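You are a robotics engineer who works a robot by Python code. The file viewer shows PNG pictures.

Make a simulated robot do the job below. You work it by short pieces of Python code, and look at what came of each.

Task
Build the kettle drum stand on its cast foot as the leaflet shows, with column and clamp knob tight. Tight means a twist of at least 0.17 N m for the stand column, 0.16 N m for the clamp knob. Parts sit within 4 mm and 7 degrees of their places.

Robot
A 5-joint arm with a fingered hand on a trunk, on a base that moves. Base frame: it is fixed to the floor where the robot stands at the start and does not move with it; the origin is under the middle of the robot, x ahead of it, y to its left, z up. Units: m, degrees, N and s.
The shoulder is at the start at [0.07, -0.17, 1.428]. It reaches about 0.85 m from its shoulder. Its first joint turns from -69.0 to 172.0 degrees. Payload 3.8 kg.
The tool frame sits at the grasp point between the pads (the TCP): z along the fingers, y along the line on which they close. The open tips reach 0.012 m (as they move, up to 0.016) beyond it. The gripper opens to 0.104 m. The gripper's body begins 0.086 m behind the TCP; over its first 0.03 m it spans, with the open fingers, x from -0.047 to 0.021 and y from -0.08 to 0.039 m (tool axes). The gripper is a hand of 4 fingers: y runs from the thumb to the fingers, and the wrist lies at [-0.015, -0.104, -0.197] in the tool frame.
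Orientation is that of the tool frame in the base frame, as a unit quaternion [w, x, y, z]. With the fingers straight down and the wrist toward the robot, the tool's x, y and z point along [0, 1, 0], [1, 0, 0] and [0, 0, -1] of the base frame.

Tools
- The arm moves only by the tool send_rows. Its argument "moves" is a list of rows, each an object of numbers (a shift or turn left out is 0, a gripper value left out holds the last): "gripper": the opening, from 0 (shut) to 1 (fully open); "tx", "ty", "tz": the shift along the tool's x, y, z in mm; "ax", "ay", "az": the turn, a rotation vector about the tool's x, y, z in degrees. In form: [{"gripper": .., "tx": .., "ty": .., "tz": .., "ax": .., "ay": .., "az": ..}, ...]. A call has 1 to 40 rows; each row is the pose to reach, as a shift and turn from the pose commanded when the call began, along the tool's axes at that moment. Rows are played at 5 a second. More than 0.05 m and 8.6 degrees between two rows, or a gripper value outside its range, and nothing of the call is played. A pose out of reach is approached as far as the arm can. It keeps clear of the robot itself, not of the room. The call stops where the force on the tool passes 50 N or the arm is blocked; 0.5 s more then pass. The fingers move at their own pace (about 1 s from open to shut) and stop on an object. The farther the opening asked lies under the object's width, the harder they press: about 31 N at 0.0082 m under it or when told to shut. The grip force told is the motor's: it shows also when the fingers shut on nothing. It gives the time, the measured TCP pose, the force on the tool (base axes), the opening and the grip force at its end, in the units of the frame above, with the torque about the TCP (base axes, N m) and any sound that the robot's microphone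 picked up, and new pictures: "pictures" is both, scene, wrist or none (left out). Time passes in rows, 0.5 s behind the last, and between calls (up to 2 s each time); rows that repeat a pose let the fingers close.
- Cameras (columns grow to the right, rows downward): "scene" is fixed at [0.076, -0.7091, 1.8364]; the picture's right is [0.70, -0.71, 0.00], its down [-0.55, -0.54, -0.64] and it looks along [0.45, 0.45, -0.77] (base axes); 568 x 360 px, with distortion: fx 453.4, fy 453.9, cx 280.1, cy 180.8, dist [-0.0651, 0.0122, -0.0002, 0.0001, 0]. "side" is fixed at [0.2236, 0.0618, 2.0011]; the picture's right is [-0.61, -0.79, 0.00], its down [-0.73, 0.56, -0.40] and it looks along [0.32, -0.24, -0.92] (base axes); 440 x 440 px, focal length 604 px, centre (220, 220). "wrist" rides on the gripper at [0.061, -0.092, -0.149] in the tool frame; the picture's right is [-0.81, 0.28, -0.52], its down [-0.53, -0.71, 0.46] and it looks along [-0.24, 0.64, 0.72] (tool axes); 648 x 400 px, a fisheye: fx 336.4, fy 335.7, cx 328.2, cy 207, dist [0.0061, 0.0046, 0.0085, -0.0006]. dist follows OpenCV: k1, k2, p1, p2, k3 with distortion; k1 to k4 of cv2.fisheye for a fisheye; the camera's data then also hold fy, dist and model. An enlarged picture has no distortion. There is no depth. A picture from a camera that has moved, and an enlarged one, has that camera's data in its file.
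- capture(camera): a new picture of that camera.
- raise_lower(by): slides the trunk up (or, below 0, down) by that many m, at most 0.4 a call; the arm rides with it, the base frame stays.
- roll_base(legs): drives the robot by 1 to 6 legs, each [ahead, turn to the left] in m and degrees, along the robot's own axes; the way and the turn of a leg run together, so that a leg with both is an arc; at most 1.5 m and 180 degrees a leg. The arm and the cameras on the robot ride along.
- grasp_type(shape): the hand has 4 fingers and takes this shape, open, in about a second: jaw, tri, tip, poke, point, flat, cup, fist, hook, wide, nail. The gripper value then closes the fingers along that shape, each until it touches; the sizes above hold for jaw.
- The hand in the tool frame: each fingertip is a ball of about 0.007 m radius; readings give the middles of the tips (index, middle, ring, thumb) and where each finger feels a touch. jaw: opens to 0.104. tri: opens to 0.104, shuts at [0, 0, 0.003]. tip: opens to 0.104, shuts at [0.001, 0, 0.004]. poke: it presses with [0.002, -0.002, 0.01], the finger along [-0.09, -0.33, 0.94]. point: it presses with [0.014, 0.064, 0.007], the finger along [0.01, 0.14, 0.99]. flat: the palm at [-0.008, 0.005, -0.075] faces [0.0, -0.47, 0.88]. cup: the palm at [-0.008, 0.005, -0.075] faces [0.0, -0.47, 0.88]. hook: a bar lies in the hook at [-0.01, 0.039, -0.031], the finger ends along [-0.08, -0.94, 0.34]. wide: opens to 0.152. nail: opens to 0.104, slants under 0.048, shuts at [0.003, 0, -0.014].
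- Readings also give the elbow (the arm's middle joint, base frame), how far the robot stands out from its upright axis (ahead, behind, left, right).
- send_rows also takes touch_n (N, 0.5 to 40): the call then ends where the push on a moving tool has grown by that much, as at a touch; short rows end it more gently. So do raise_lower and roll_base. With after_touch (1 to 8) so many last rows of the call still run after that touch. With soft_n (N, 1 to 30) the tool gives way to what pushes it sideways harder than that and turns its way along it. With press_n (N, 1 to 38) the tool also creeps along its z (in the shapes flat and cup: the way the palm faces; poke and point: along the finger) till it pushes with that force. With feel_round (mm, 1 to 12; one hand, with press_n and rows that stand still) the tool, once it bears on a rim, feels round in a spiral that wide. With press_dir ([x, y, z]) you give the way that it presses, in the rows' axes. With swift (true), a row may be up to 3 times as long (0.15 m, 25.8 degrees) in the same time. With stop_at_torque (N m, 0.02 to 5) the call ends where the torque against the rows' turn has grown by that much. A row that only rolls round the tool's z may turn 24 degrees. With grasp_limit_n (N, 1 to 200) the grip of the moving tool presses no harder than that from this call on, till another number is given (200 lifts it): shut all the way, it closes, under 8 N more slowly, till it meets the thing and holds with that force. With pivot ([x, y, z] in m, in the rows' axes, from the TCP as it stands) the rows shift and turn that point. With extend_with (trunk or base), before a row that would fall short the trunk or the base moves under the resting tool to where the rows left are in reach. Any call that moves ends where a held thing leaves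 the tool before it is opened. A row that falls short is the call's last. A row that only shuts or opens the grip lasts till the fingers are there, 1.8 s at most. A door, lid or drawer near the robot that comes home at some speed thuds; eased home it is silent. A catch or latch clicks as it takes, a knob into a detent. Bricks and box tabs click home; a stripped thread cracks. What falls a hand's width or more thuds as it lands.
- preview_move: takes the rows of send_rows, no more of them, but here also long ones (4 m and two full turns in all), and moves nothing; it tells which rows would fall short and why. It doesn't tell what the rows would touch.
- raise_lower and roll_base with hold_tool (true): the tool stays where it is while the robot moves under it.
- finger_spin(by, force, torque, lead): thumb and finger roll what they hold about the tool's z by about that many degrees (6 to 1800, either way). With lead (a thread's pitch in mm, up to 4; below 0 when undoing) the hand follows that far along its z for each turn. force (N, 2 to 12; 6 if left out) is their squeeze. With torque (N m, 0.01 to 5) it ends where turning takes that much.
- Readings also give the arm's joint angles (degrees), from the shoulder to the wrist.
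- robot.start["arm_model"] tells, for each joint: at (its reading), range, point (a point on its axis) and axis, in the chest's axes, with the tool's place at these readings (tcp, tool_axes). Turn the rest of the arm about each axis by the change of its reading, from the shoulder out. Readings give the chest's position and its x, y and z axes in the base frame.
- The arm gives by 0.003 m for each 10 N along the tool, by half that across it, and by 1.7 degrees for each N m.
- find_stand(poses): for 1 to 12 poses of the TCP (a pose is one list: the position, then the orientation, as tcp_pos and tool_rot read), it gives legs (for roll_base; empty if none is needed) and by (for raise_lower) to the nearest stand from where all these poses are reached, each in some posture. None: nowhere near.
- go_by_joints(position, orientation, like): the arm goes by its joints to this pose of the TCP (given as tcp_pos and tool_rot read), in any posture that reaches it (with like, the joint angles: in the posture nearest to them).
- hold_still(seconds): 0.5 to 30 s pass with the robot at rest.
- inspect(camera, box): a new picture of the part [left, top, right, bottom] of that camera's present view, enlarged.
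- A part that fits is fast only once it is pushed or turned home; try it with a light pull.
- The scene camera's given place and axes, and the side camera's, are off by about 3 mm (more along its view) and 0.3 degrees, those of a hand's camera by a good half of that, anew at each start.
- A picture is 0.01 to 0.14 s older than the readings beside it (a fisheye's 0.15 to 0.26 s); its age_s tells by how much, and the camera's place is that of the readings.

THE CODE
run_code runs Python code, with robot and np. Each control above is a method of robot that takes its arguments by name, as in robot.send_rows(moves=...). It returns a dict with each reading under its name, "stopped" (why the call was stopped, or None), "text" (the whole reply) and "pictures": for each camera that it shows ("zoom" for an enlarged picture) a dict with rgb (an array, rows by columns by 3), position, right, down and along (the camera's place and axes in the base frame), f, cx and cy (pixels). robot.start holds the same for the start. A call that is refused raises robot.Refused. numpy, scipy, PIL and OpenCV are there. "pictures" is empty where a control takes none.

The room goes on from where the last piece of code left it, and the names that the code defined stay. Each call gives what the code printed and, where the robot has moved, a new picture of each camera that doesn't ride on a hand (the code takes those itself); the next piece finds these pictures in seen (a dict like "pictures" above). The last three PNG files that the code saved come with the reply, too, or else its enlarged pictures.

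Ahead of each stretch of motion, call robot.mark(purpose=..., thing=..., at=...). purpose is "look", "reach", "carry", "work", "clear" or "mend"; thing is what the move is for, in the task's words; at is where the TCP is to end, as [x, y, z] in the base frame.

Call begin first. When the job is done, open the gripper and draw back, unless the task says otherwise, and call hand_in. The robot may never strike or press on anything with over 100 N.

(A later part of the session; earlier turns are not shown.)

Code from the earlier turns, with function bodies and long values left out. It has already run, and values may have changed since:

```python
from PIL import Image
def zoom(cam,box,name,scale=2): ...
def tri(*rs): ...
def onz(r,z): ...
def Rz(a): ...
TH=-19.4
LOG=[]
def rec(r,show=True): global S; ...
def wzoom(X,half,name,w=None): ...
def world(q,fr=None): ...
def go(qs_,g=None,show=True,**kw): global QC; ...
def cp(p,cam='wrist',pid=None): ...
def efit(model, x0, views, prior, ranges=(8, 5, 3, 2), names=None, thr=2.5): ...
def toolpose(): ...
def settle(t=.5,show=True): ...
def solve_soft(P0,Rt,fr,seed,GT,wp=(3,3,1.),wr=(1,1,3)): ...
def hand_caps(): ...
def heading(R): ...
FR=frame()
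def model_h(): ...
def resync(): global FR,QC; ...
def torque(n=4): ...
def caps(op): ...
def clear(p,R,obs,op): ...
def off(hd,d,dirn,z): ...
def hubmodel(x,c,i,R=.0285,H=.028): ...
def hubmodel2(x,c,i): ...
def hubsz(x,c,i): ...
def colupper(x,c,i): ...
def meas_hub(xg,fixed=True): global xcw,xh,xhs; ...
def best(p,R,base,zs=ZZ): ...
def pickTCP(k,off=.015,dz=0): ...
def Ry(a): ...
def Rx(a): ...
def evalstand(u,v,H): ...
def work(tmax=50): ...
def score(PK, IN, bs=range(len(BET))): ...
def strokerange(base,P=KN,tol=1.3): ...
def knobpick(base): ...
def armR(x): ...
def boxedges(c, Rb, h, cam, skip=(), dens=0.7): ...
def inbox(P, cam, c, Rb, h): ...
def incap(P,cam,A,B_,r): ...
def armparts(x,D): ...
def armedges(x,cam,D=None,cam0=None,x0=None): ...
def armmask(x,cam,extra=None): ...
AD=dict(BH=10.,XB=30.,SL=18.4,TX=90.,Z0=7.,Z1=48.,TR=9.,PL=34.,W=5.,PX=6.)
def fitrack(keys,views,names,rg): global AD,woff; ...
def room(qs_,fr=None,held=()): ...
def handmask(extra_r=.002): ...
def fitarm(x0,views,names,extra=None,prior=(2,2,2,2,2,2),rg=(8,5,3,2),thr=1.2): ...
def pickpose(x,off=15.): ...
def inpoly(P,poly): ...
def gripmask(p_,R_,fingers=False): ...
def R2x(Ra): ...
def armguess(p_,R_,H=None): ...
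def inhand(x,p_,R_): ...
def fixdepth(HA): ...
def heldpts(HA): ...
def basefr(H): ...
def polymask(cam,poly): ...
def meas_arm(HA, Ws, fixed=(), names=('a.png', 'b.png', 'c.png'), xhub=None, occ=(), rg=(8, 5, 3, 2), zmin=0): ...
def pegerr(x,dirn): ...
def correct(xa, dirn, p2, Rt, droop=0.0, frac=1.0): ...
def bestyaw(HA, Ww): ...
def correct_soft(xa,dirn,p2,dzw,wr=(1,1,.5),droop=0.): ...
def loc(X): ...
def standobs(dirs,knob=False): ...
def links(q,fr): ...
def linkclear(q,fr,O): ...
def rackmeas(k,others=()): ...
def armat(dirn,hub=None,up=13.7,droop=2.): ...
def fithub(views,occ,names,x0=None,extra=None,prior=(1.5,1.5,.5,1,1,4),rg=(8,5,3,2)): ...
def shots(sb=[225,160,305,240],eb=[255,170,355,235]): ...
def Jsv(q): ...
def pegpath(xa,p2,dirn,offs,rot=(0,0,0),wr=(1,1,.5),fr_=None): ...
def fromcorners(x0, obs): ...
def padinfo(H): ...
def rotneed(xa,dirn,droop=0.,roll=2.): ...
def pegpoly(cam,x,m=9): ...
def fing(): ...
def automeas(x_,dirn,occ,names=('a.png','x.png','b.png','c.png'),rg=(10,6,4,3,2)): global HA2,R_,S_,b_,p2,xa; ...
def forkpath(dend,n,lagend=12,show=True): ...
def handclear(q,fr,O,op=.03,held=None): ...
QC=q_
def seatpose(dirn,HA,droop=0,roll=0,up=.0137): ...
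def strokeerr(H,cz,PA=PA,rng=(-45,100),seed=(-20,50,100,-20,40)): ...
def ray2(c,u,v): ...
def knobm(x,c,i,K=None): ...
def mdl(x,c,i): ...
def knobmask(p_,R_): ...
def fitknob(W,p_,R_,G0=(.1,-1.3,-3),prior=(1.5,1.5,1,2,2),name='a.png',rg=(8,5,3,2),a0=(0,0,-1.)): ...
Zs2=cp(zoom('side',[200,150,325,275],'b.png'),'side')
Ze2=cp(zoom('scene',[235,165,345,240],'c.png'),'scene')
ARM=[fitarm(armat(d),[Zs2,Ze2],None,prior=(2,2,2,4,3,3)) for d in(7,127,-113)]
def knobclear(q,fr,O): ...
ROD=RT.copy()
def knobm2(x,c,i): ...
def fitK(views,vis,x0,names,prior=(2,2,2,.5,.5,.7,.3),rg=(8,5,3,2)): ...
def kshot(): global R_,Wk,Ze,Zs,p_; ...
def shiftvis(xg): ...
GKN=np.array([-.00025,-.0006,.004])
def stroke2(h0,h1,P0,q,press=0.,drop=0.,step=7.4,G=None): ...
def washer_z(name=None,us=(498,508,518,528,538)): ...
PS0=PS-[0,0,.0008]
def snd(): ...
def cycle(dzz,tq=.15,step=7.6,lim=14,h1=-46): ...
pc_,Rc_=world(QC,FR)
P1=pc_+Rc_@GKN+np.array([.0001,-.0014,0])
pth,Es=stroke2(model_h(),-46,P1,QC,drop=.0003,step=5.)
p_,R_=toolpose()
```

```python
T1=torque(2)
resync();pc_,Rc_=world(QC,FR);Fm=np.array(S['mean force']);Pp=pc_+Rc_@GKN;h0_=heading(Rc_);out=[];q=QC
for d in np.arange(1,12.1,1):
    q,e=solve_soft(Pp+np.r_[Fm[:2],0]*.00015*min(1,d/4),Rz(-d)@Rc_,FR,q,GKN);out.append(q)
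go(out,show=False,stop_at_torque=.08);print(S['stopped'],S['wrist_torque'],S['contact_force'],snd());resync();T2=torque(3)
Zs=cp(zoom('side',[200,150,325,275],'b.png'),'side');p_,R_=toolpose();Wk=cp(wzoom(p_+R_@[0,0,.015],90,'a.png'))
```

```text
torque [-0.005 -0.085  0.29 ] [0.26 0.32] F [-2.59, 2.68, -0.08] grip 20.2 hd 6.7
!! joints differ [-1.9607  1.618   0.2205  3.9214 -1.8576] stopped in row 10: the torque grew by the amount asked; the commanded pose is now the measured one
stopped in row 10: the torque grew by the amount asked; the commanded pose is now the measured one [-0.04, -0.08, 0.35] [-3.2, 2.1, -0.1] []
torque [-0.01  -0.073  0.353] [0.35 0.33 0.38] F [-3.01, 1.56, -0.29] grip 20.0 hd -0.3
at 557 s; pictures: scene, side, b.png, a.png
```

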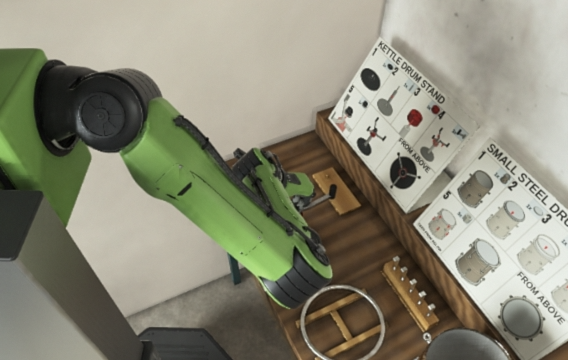

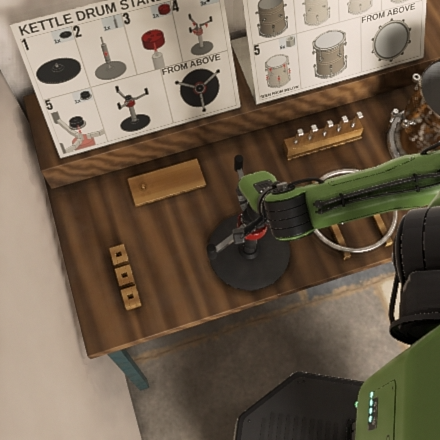

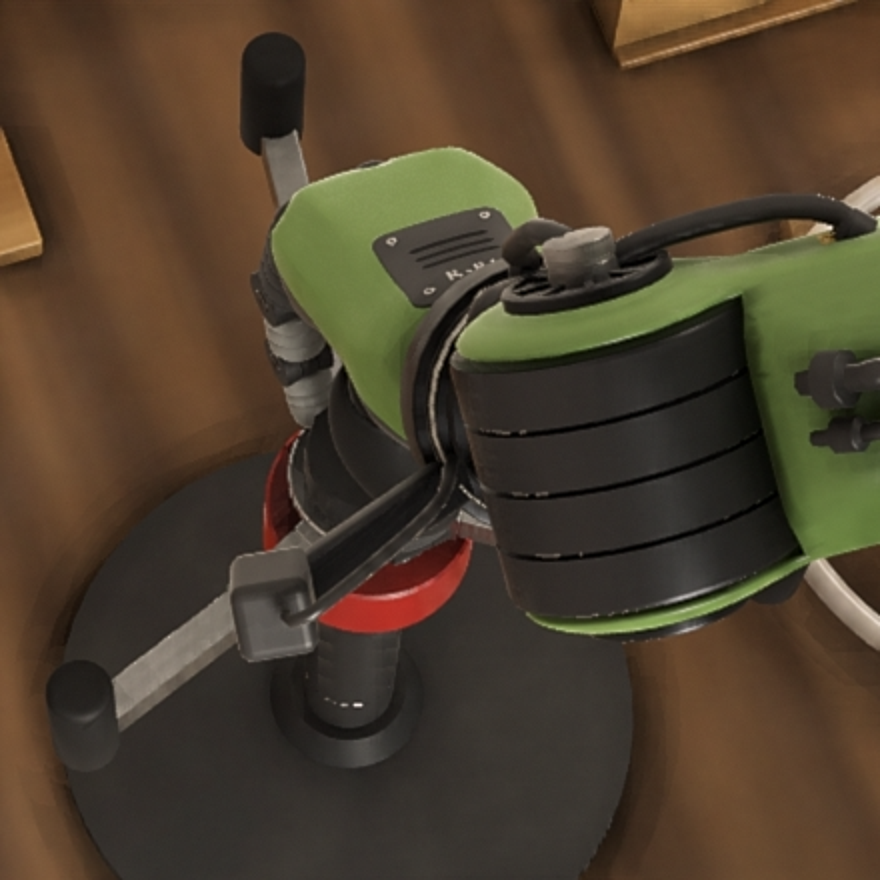

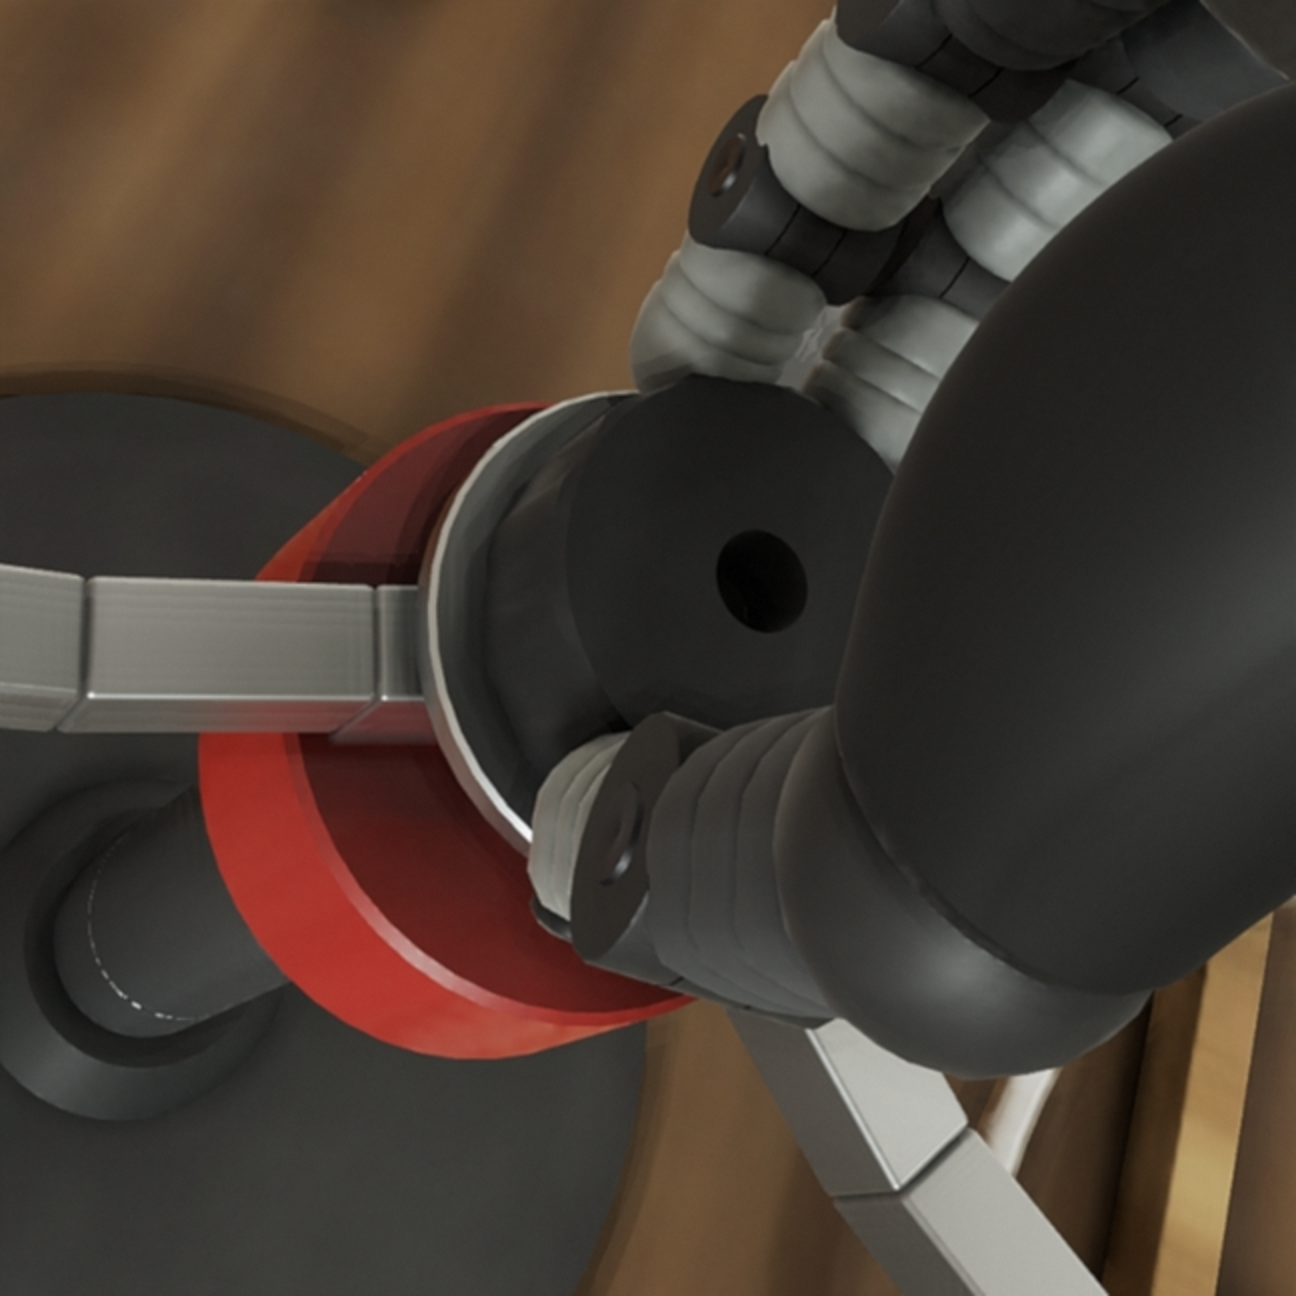

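```python
Ze=cp(zoom('scene',[285,175,350,218],'c.png'),'scene')
Wl=cp(wzoom(np.r_[ROD[:2],.935]+Rz(TH+116)@[.055,0,0],135,'x.png'))
Wr=cp(wzoom(np.r_[ROD[:2],.935]+Rz(TH-124)@[.055,0,0],135,'y.png'))
# rubber tip tops: height from the side ray and the known radius
def tipinfo(c,u,v):
    o,d=ray2(c,u,v);return [(z,round(float(np.linalg.norm(onz((o,d),z)[:2]-ROD[:2])*1000),1)) for z in(.975,.98,.985)]
for a in ARM:
    P_=armparts(a,AD);print(a.round(1),'tip axis',P_[3][0].round(4),P_[3][1].round(4),'r',np.linalg.norm(P_[3][1][:2]-ROD[:2]).round(4))
print(AD)
```

```text
[ 574.9 -277.8  930.4    6.3   -2.     2.3] tip axis [ 0.6623 -0.2984  0.9409] [ 0.6605 -0.2997  0.9825] r 0.1078
[ 550.  -252.3  930.4  125.6    2.6    0.3] tip axis [ 0.5248 -0.1656  0.9335] [ 0.5245 -0.1637  0.9751] r 0.1124
[ 541.  -285.8  930.  -114.6    2.7    2. ] tip axis [ 0.4781 -0.3505  0.933 ] [ 0.4757 -0.351   0.9746] r 0.1133
{'BH': np.float64(10.196951270642684), 'XB': np.float64(29.82025185539196), 'SL': np.float64(19.334611664911563), 'TX': np.float64(90.05882812882447), 'Z0': np.float64(7.272869516688206), 'Z1': np.float64(48.89836817945062), 'TR': np.float64(8.8711203251401), 'PL': 33.0, 'W': np.float64(5.019860514030908), 'PX': 6.0}
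at 557 s; pictures: c.png, x.png, y.png
```

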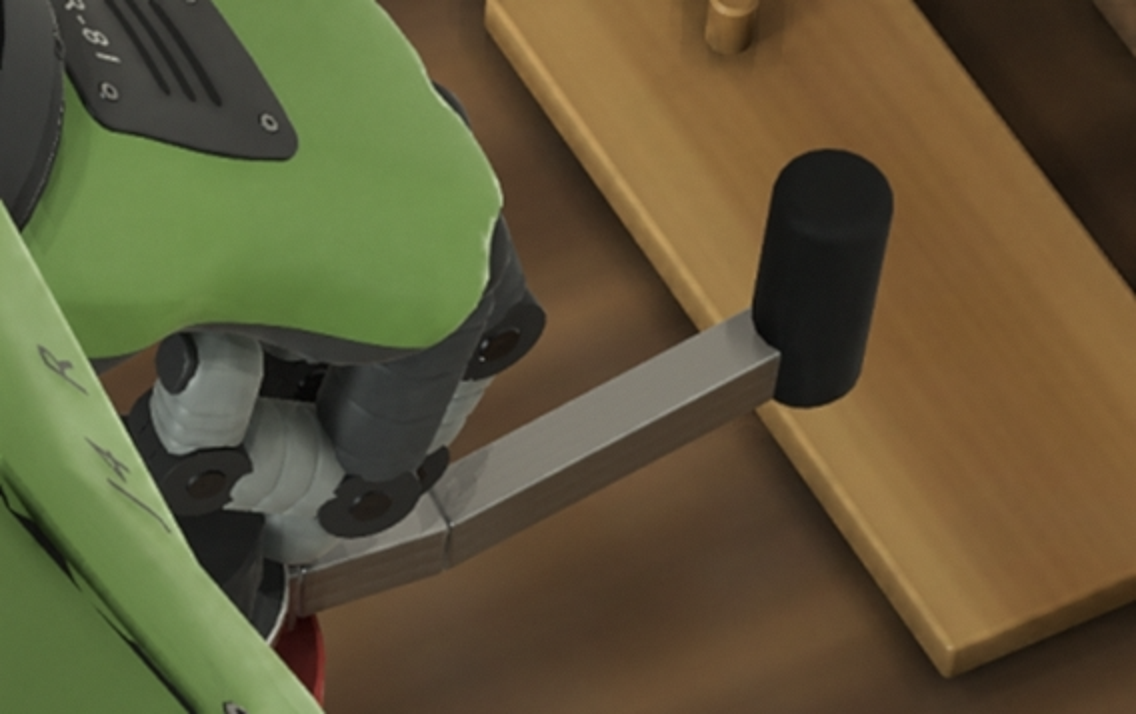

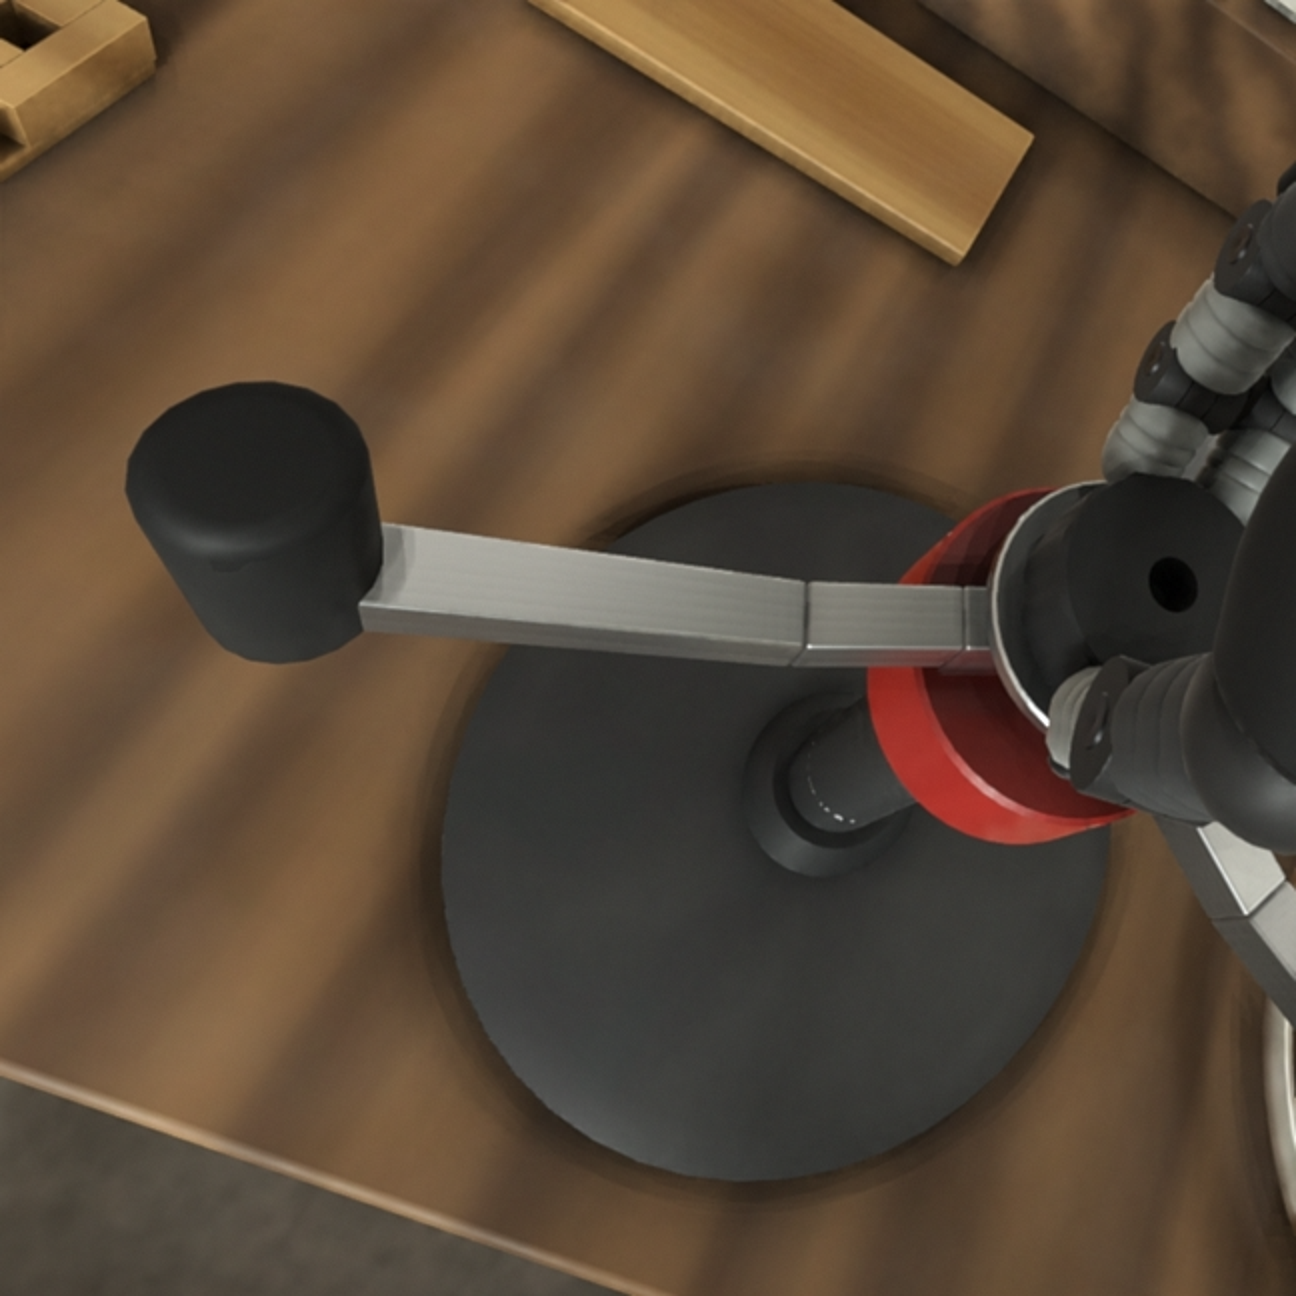

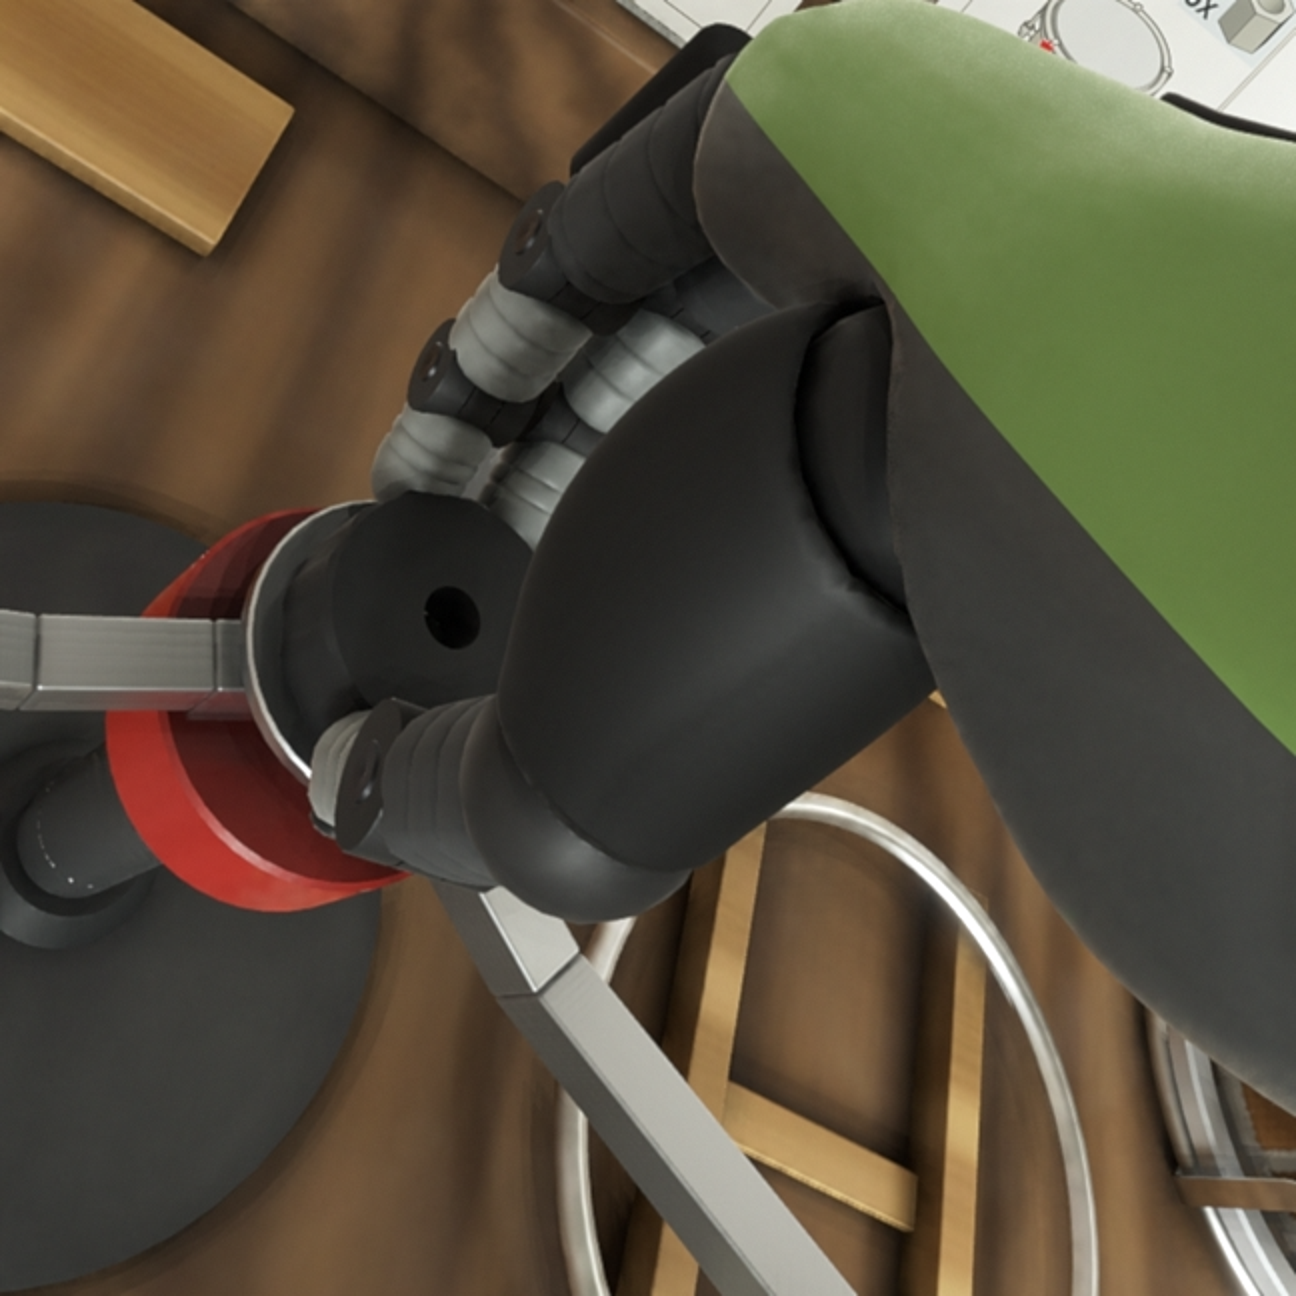

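```python
def fitarmv(x0,views,vis,names,prior=(1,1,1,3,3,3),rg=(12,8,5,3,2)):
    x0=np.array(x0,float);MKs=[]
    for v,pl in zip(views,vis):
        def ex(X,c,v=v,pl=pl):
            m=np.zeros(len(X),bool)
            for p in pl: m|=polymask(v,p)(X)
            return m
        MKs.append(armmask(x0,v,ex))
    def md(x,c,i):
        X,T=armedges(x,c,x0=x0);return X[MKs[i]],T[MKs[i]]
    return efit(md,x0,views,np.array(prior,float),ranges=rg,names=names,thr=1.2)
def rotarm(a,d):
    b=a.copy();b[:2]=ROD[:2]*1000+(Rz(d)@np.r_[a[:2]-ROD[:2]*1000,0])[:2];b[3]+=d;return b
a3=fitarmv(rotarm(ARM[0],-8),[Zs,Ze],[[[(200,0),(340,0),(340,170),(250,200)]],[[(300,575),(450,520),(450,470),(760,100),(950,100),(950,450),(310,640)]]],['b.png','c.png'])
a1=fitarmv(rotarm(ARM[1],-10),[Zs,Wl],[[[(20,640),(220,580),(225,680),(60,800)]],[[(100,350),(980,560),(980,690),(100,690)]]],['d.png','x.png'],prior=(2,2,2,3,3,3))
print(rotarm(ARM[0],-8).round(1),rotarm(ARM[1],-10).round(1))
```

```text
fit [ 573.13 -279.9   929.18   -3.18   -4.82   -1.88] sd [0.27 0.18 0.36 0.21 0.27 0.21] inliers 79 of 101
fit [ 555.01 -252.3   930.39  116.82    1.98    0.11] sd [0.05 0.04 0.12 0.04 0.07 0.09] inliers 207 of 242
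[ 573.9 -280.3  930.4   -1.7   -2.     2.3] [ 553.5 -251.5  930.4  115.6    2.6    0.3]
at 557 s; pictures: c.png, d.png, x.png
```

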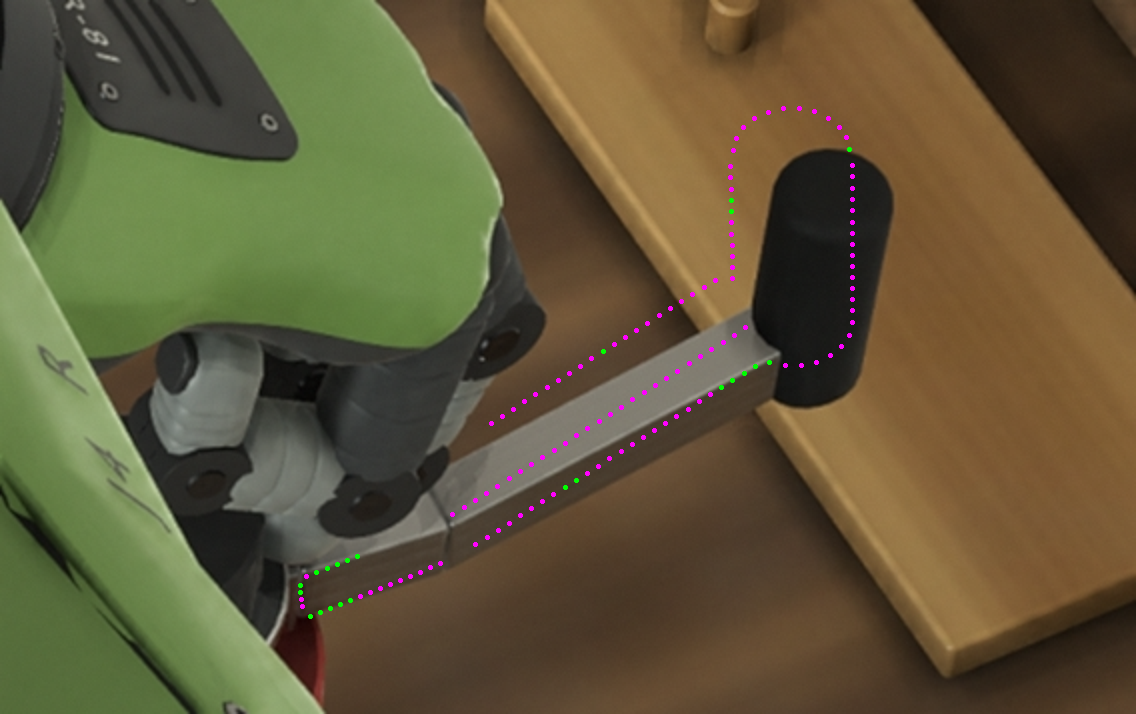

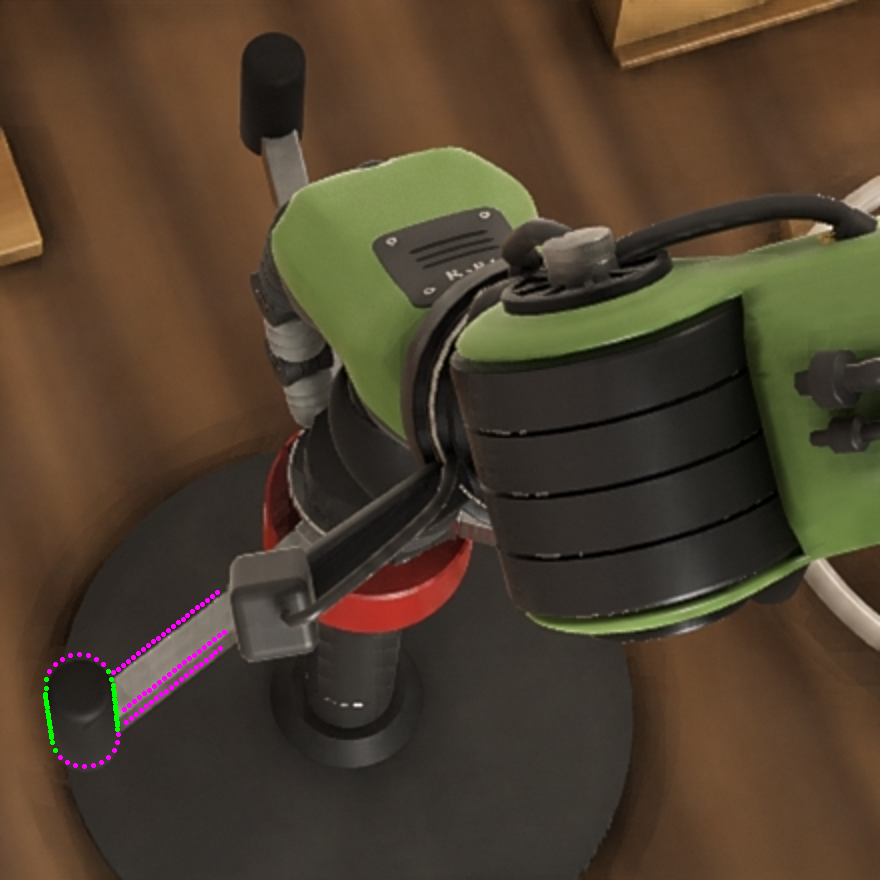

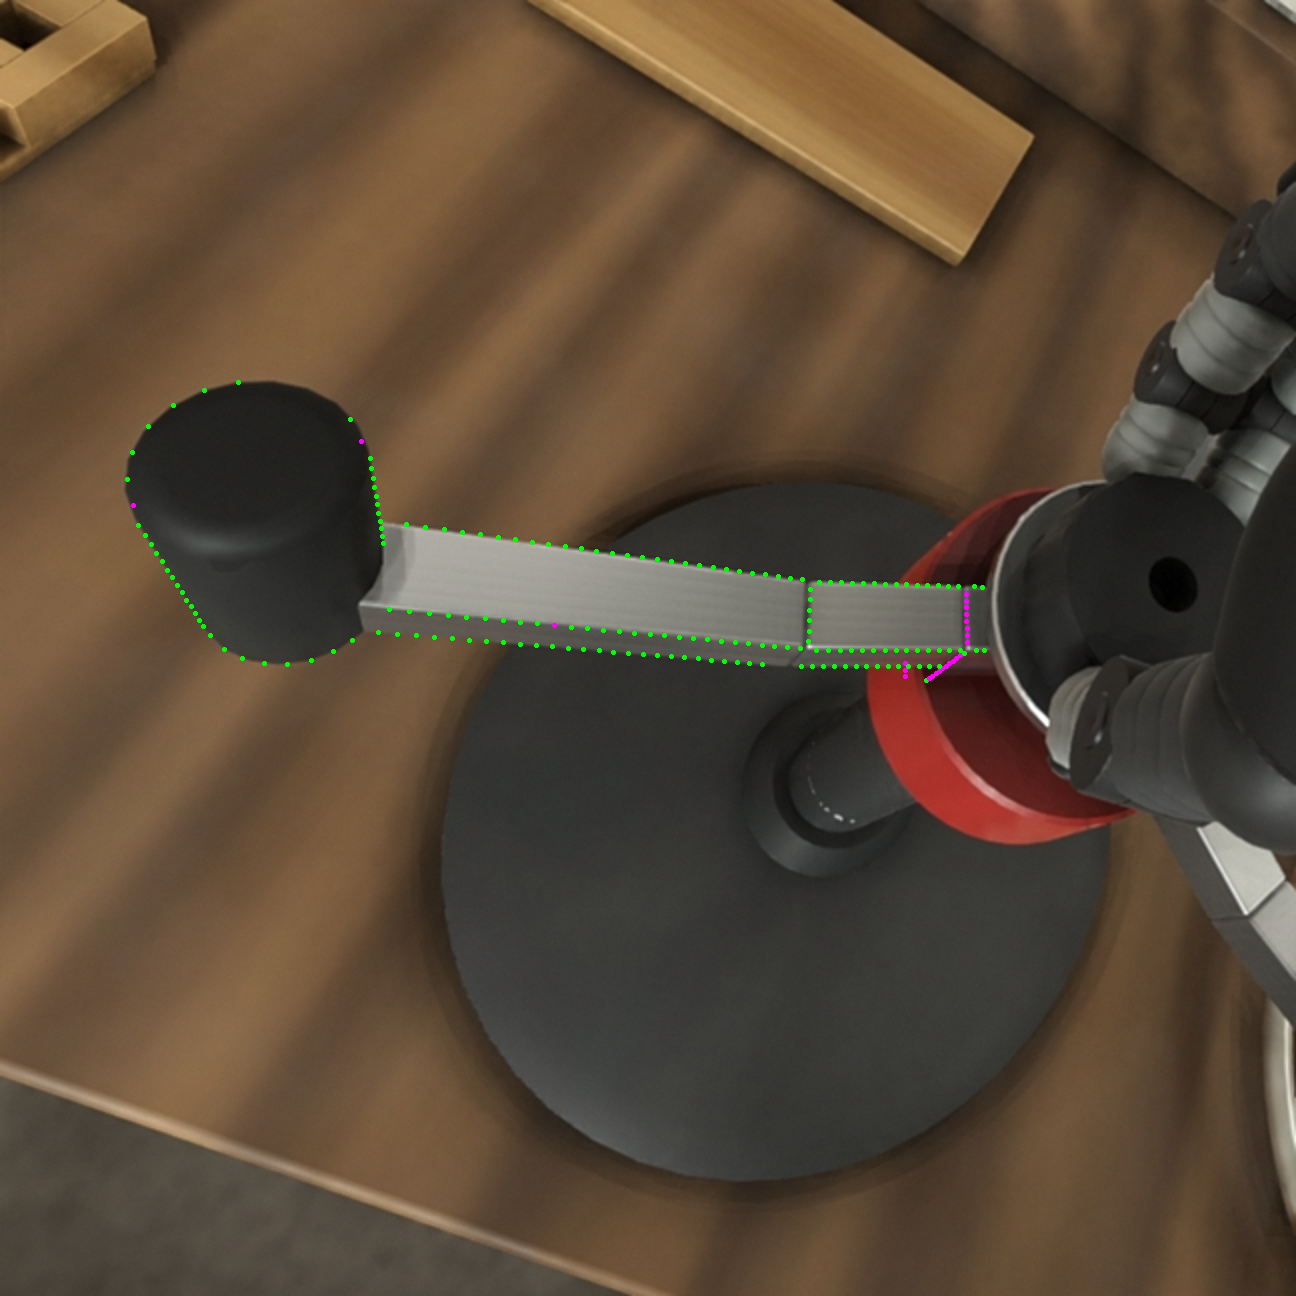

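```python
Zs3=cp(zoom('side',[220,148,262,190],'b.png'),'side')
Xt,e_=tri(ray2(Zs,273,59),ray2(Ze,832,193));print('a3 tip top',Xt,e_,'r',np.linalg.norm(Xt[:2]-ROD[:2]),'dir',np.degrees(np.arctan2(*(Xt-ROD)[1::-1]))-TH)
Xo,e_=tri(ray2(Zs2,220,73),ray2(Ze2,954,166));print('a3 tip top before',Xo,e_,'r',np.linalg.norm(Xo[:2]-ROD[:2]),'dir',np.degrees(np.arctan2(*(Xo-ROD)[1::-1]))-TH)
Xo,e_=tri(ray2(Zs2,131,733),ray2(Ze2,196,174));print('a1 tip top before',Xo,e_,'r',np.linalg.norm(Xo[:2]-ROD[:2]),'dir',np.degrees(np.arctan2(*(Xo-ROD)[1::-1]))-TH)
for dr,ro in((1,0),(2.5,2)):
    g=rotarm(ARM[0],-8);g[4]=dr;g[5]=ro
    a3=fitarmv(g,[Zs3,Ze],[[[(0,0),(880,0),(880,480),(0,620)]],[[(300,575),(450,520),(450,470),(760,100),(950,100),(950,450),(310,640)]]],['b.png','c.png'],rg=(14,8,5,3,2))
```

```text
a3 tip top [ 0.6582 -0.3157  0.974 ] [0.14, 0.14] r 0.11088360507878822 dir -4.059626091228701
a3 tip top before [ 0.664  -0.3017  0.9729] [0.1, 0.1] r 0.11172889863402376 dir 3.7111596892864203
a1 tip top before [ 0.5247 -0.1643  0.9738] [0.3, 0.3] r 0.11176092881272151 dir 125.87936875709687
fit [ 574.01 -279.58  929.85   -3.99    2.25   -0.02] sd [0.11 0.1  0.18 0.09 0.13 0.07] inliers 199 of 208
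fit [ 574.05 -279.53  929.77   -4.02    2.21    0.  ] sd [0.11 0.1  0.18 0.09 0.13 0.08] inliers 198 of 206
at 557 s; pictures: b.png, c.png
```

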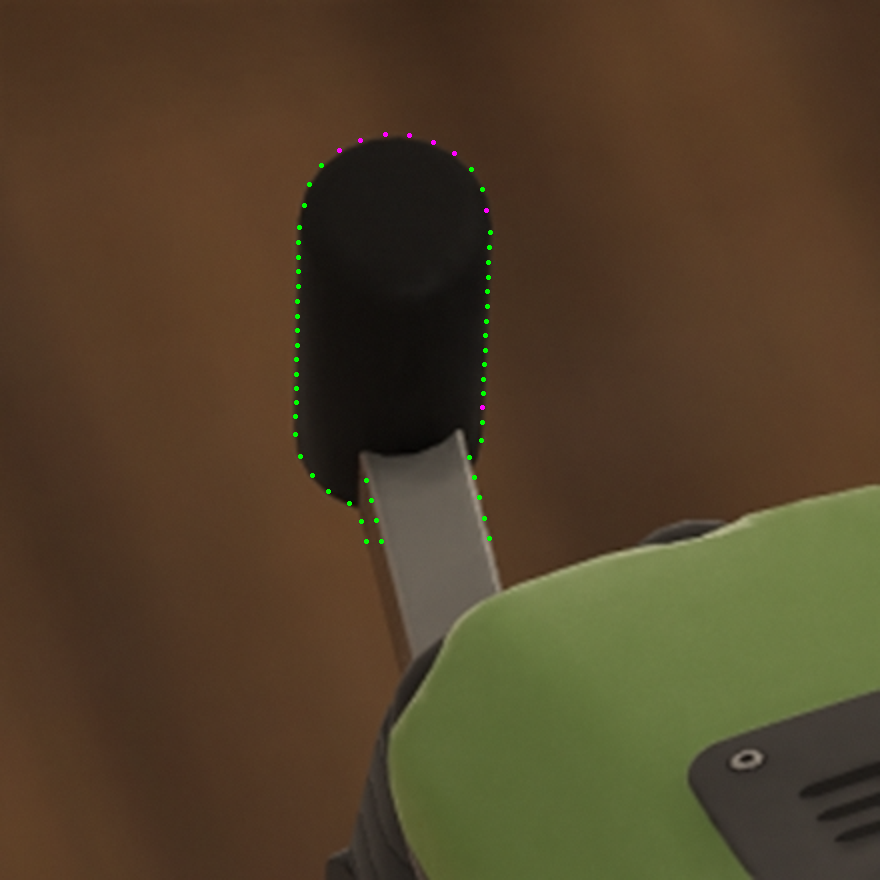

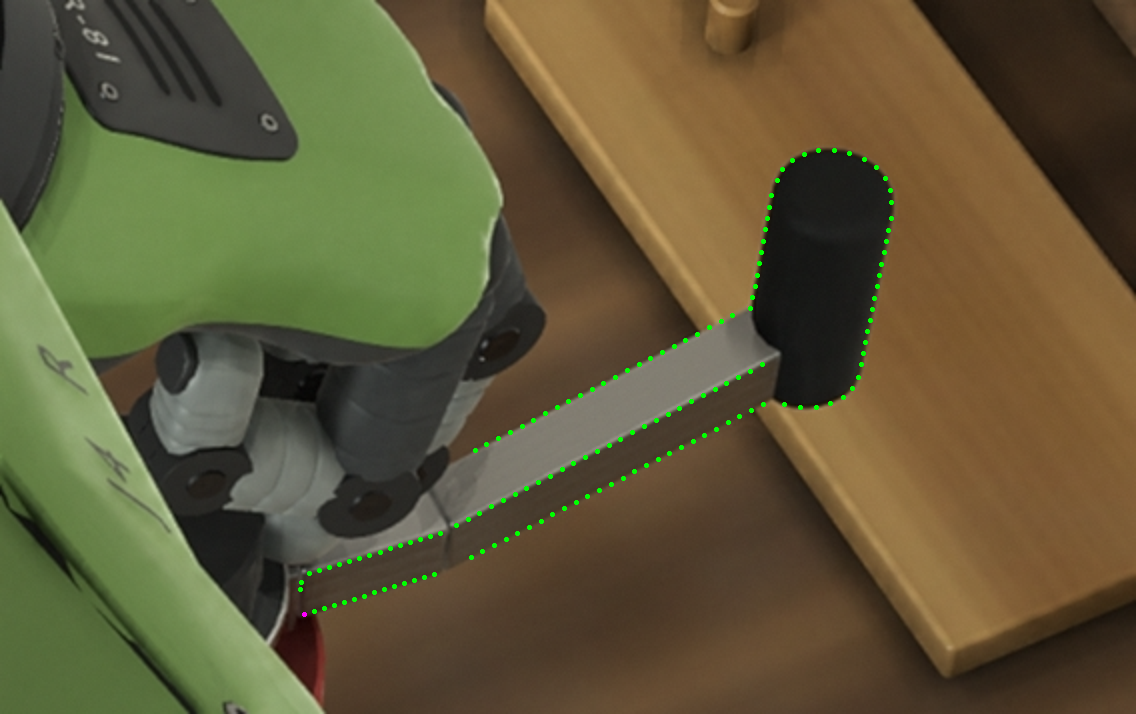

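```python
def crop(c,box,k=8,g=2.5):
    a=c['rgb'][box[1]//2:box[3]//2,box[0]//2:box[2]//2].astype(float);a=np.clip((a-10)*g*1.6,0,255).astype(np.uint8);im=Image.fromarray(a);return im.resize((im.width*k,im.height*k),Image.BICUBIC)
A_,B_=crop(Zs2,(260,620,440,780)),crop(Zs,(260,620,440,780));im=Image.new('RGB',(A_.width*2,A_.height));im.paste(A_,(0,0));im.paste(B_,(A_.width,0));im.save('a.png')
c=cp(zoom('side',[236,236,262,262],'b.png'),'side');a=np.clip((c['rgb'].astype(float)-10)*4,0,255).astype(np.uint8);Image.fromarray(a).resize((880,880)).save('b.png')
c=cp(wzoom(np.r_[ROD[:2],.80],45,'c.png'));a=np.clip((c['rgb'].astype(float)-10)*3,0,255).astype(np.uint8);Image.fromarray(a).resize((1000,1000)).save('c.png')
```

```text
at 557 s; pictures: a.png, b.png, c.png
```

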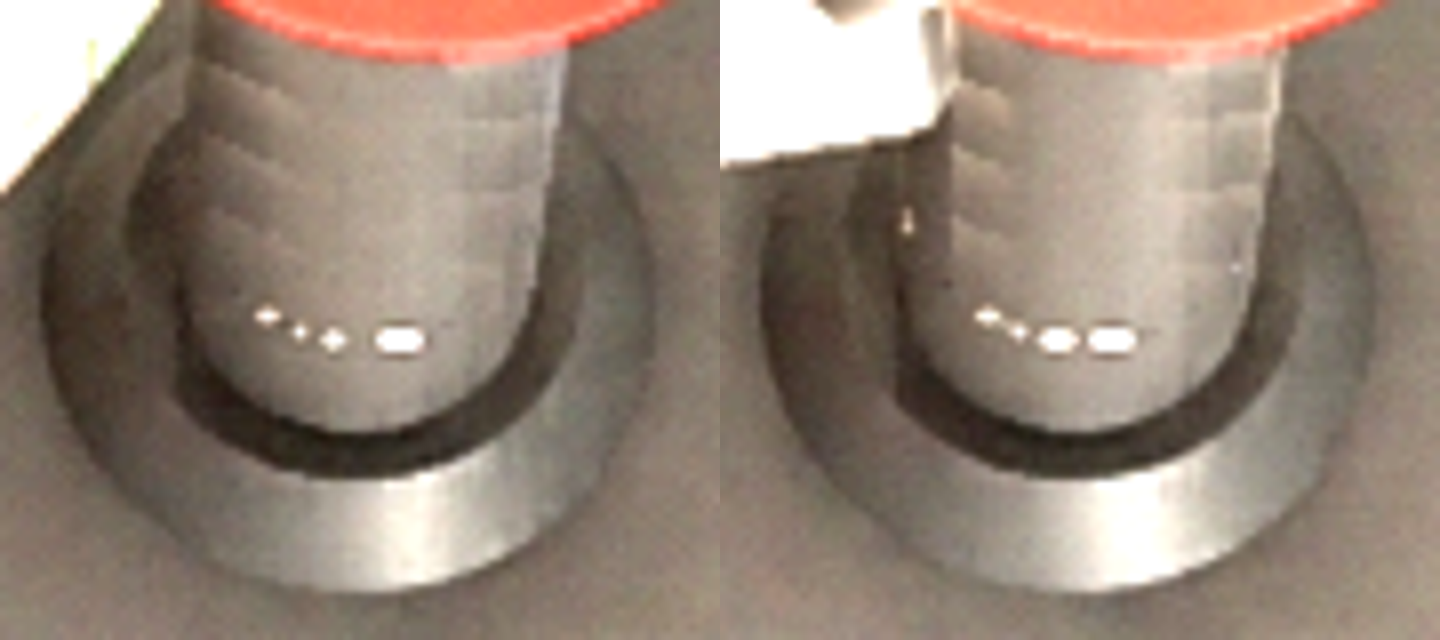

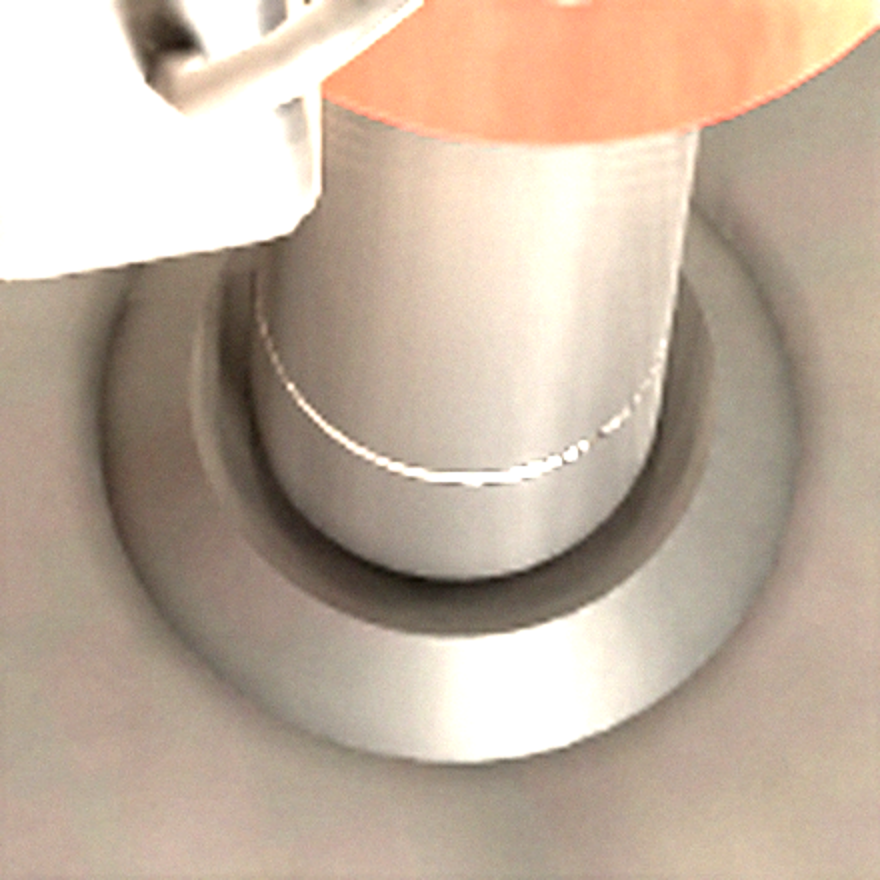

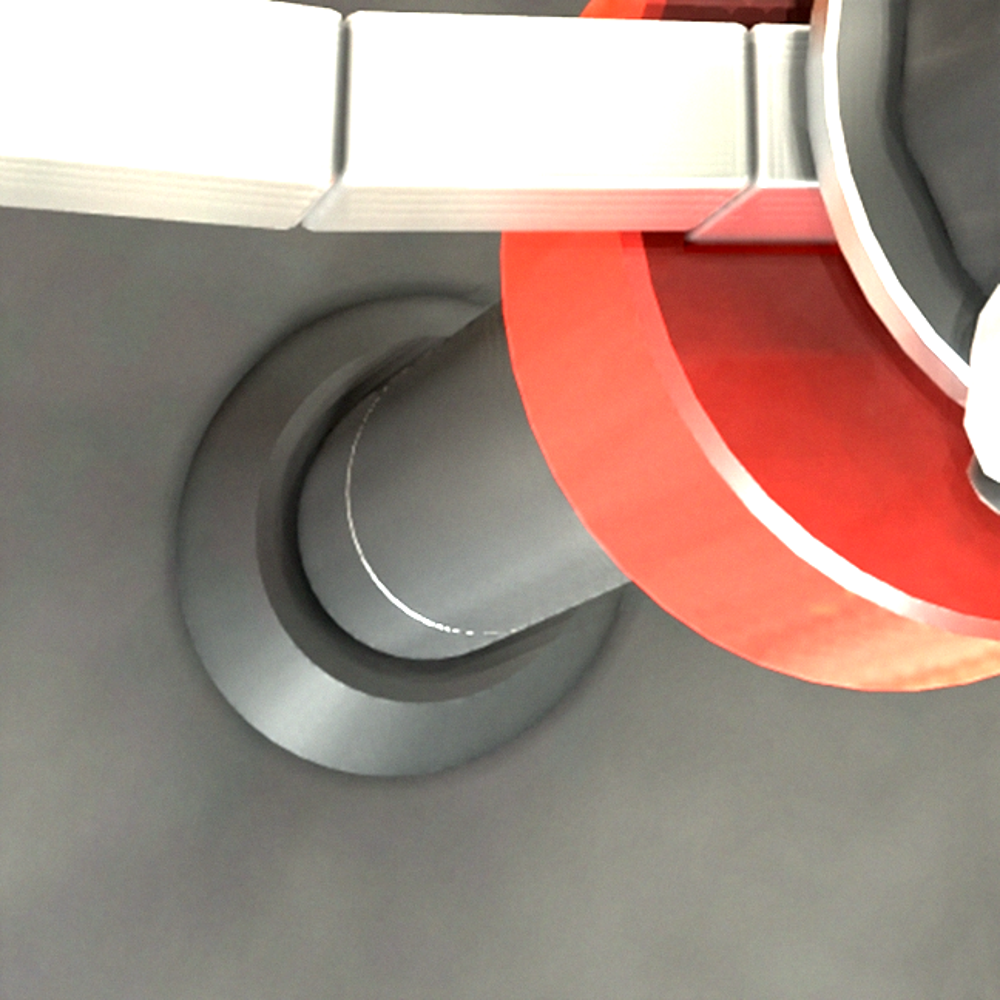

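```python
settle(6,False);print(S['wrist_torque'],S['mean force'],snd());torque(3)
Zs3b=cp(zoom('side',[220,148,262,190],'b.png'),'side');Zeb=cp(zoom('scene',[285,175,350,218],'c.png'),'scene')
a3b=fitarmv(a3,[Zs3b,Zeb],[[[(0,0),(880,0),(880,480),(0,620)]],[[(300,575),(450,520),(450,470),(760,100),(950,100),(950,450),(310,640)]]],['b.png','c.png'],rg=(6,4,3,2));print(a3b-a3)
Wl2=cp(wzoom(np.r_[ROD[:2],.935]+Rz(TH+116)@[.055,0,0],135,'x.png'))
vv=[[[(100,350),(980,560),(980,690),(100,690)]]]
b1=fitarmv(a1,[Wl],vv,None,prior=(2,2,2,3,3,3),rg=(6,4,3,2));b2=fitarmv(a1,[Wl2],vv,['x.png'],prior=(2,2,2,3,3,3),rg=(6,4,3,2));print(b2-b1)
```

```text
[-0.01, -0.05, 0.36] [-2.55, 1.38, -0.1] []
torque [-0.013 -0.06   0.387] [0.38 0.37 0.41] F [-2.22, 1.61, -0.31] grip 20.0 hd -0.3
fit [ 574.16 -279.49  929.65   -4.11    2.1    -0.04] sd [0.1  0.1  0.18 0.09 0.12 0.07] inliers 195 of 206
[ 0.1096  0.0382 -0.1234 -0.0914 -0.1102 -0.0364]
fit [ 554.99 -252.33  930.51  116.8     2.16    0.36] sd [0.05 0.03 0.13 0.04 0.08 0.11] inliers 174 of 182
fit [ 555.11 -252.27  930.46  116.8     2.17    0.49] sd [0.05 0.03 0.14 0.04 0.09 0.12] inliers 171 of 180
[ 0.121   0.0623 -0.0546 -0.0007  0.0037  0.1298]
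at 564 s; pictures: scene, side, b.png, c.png, x.png
```

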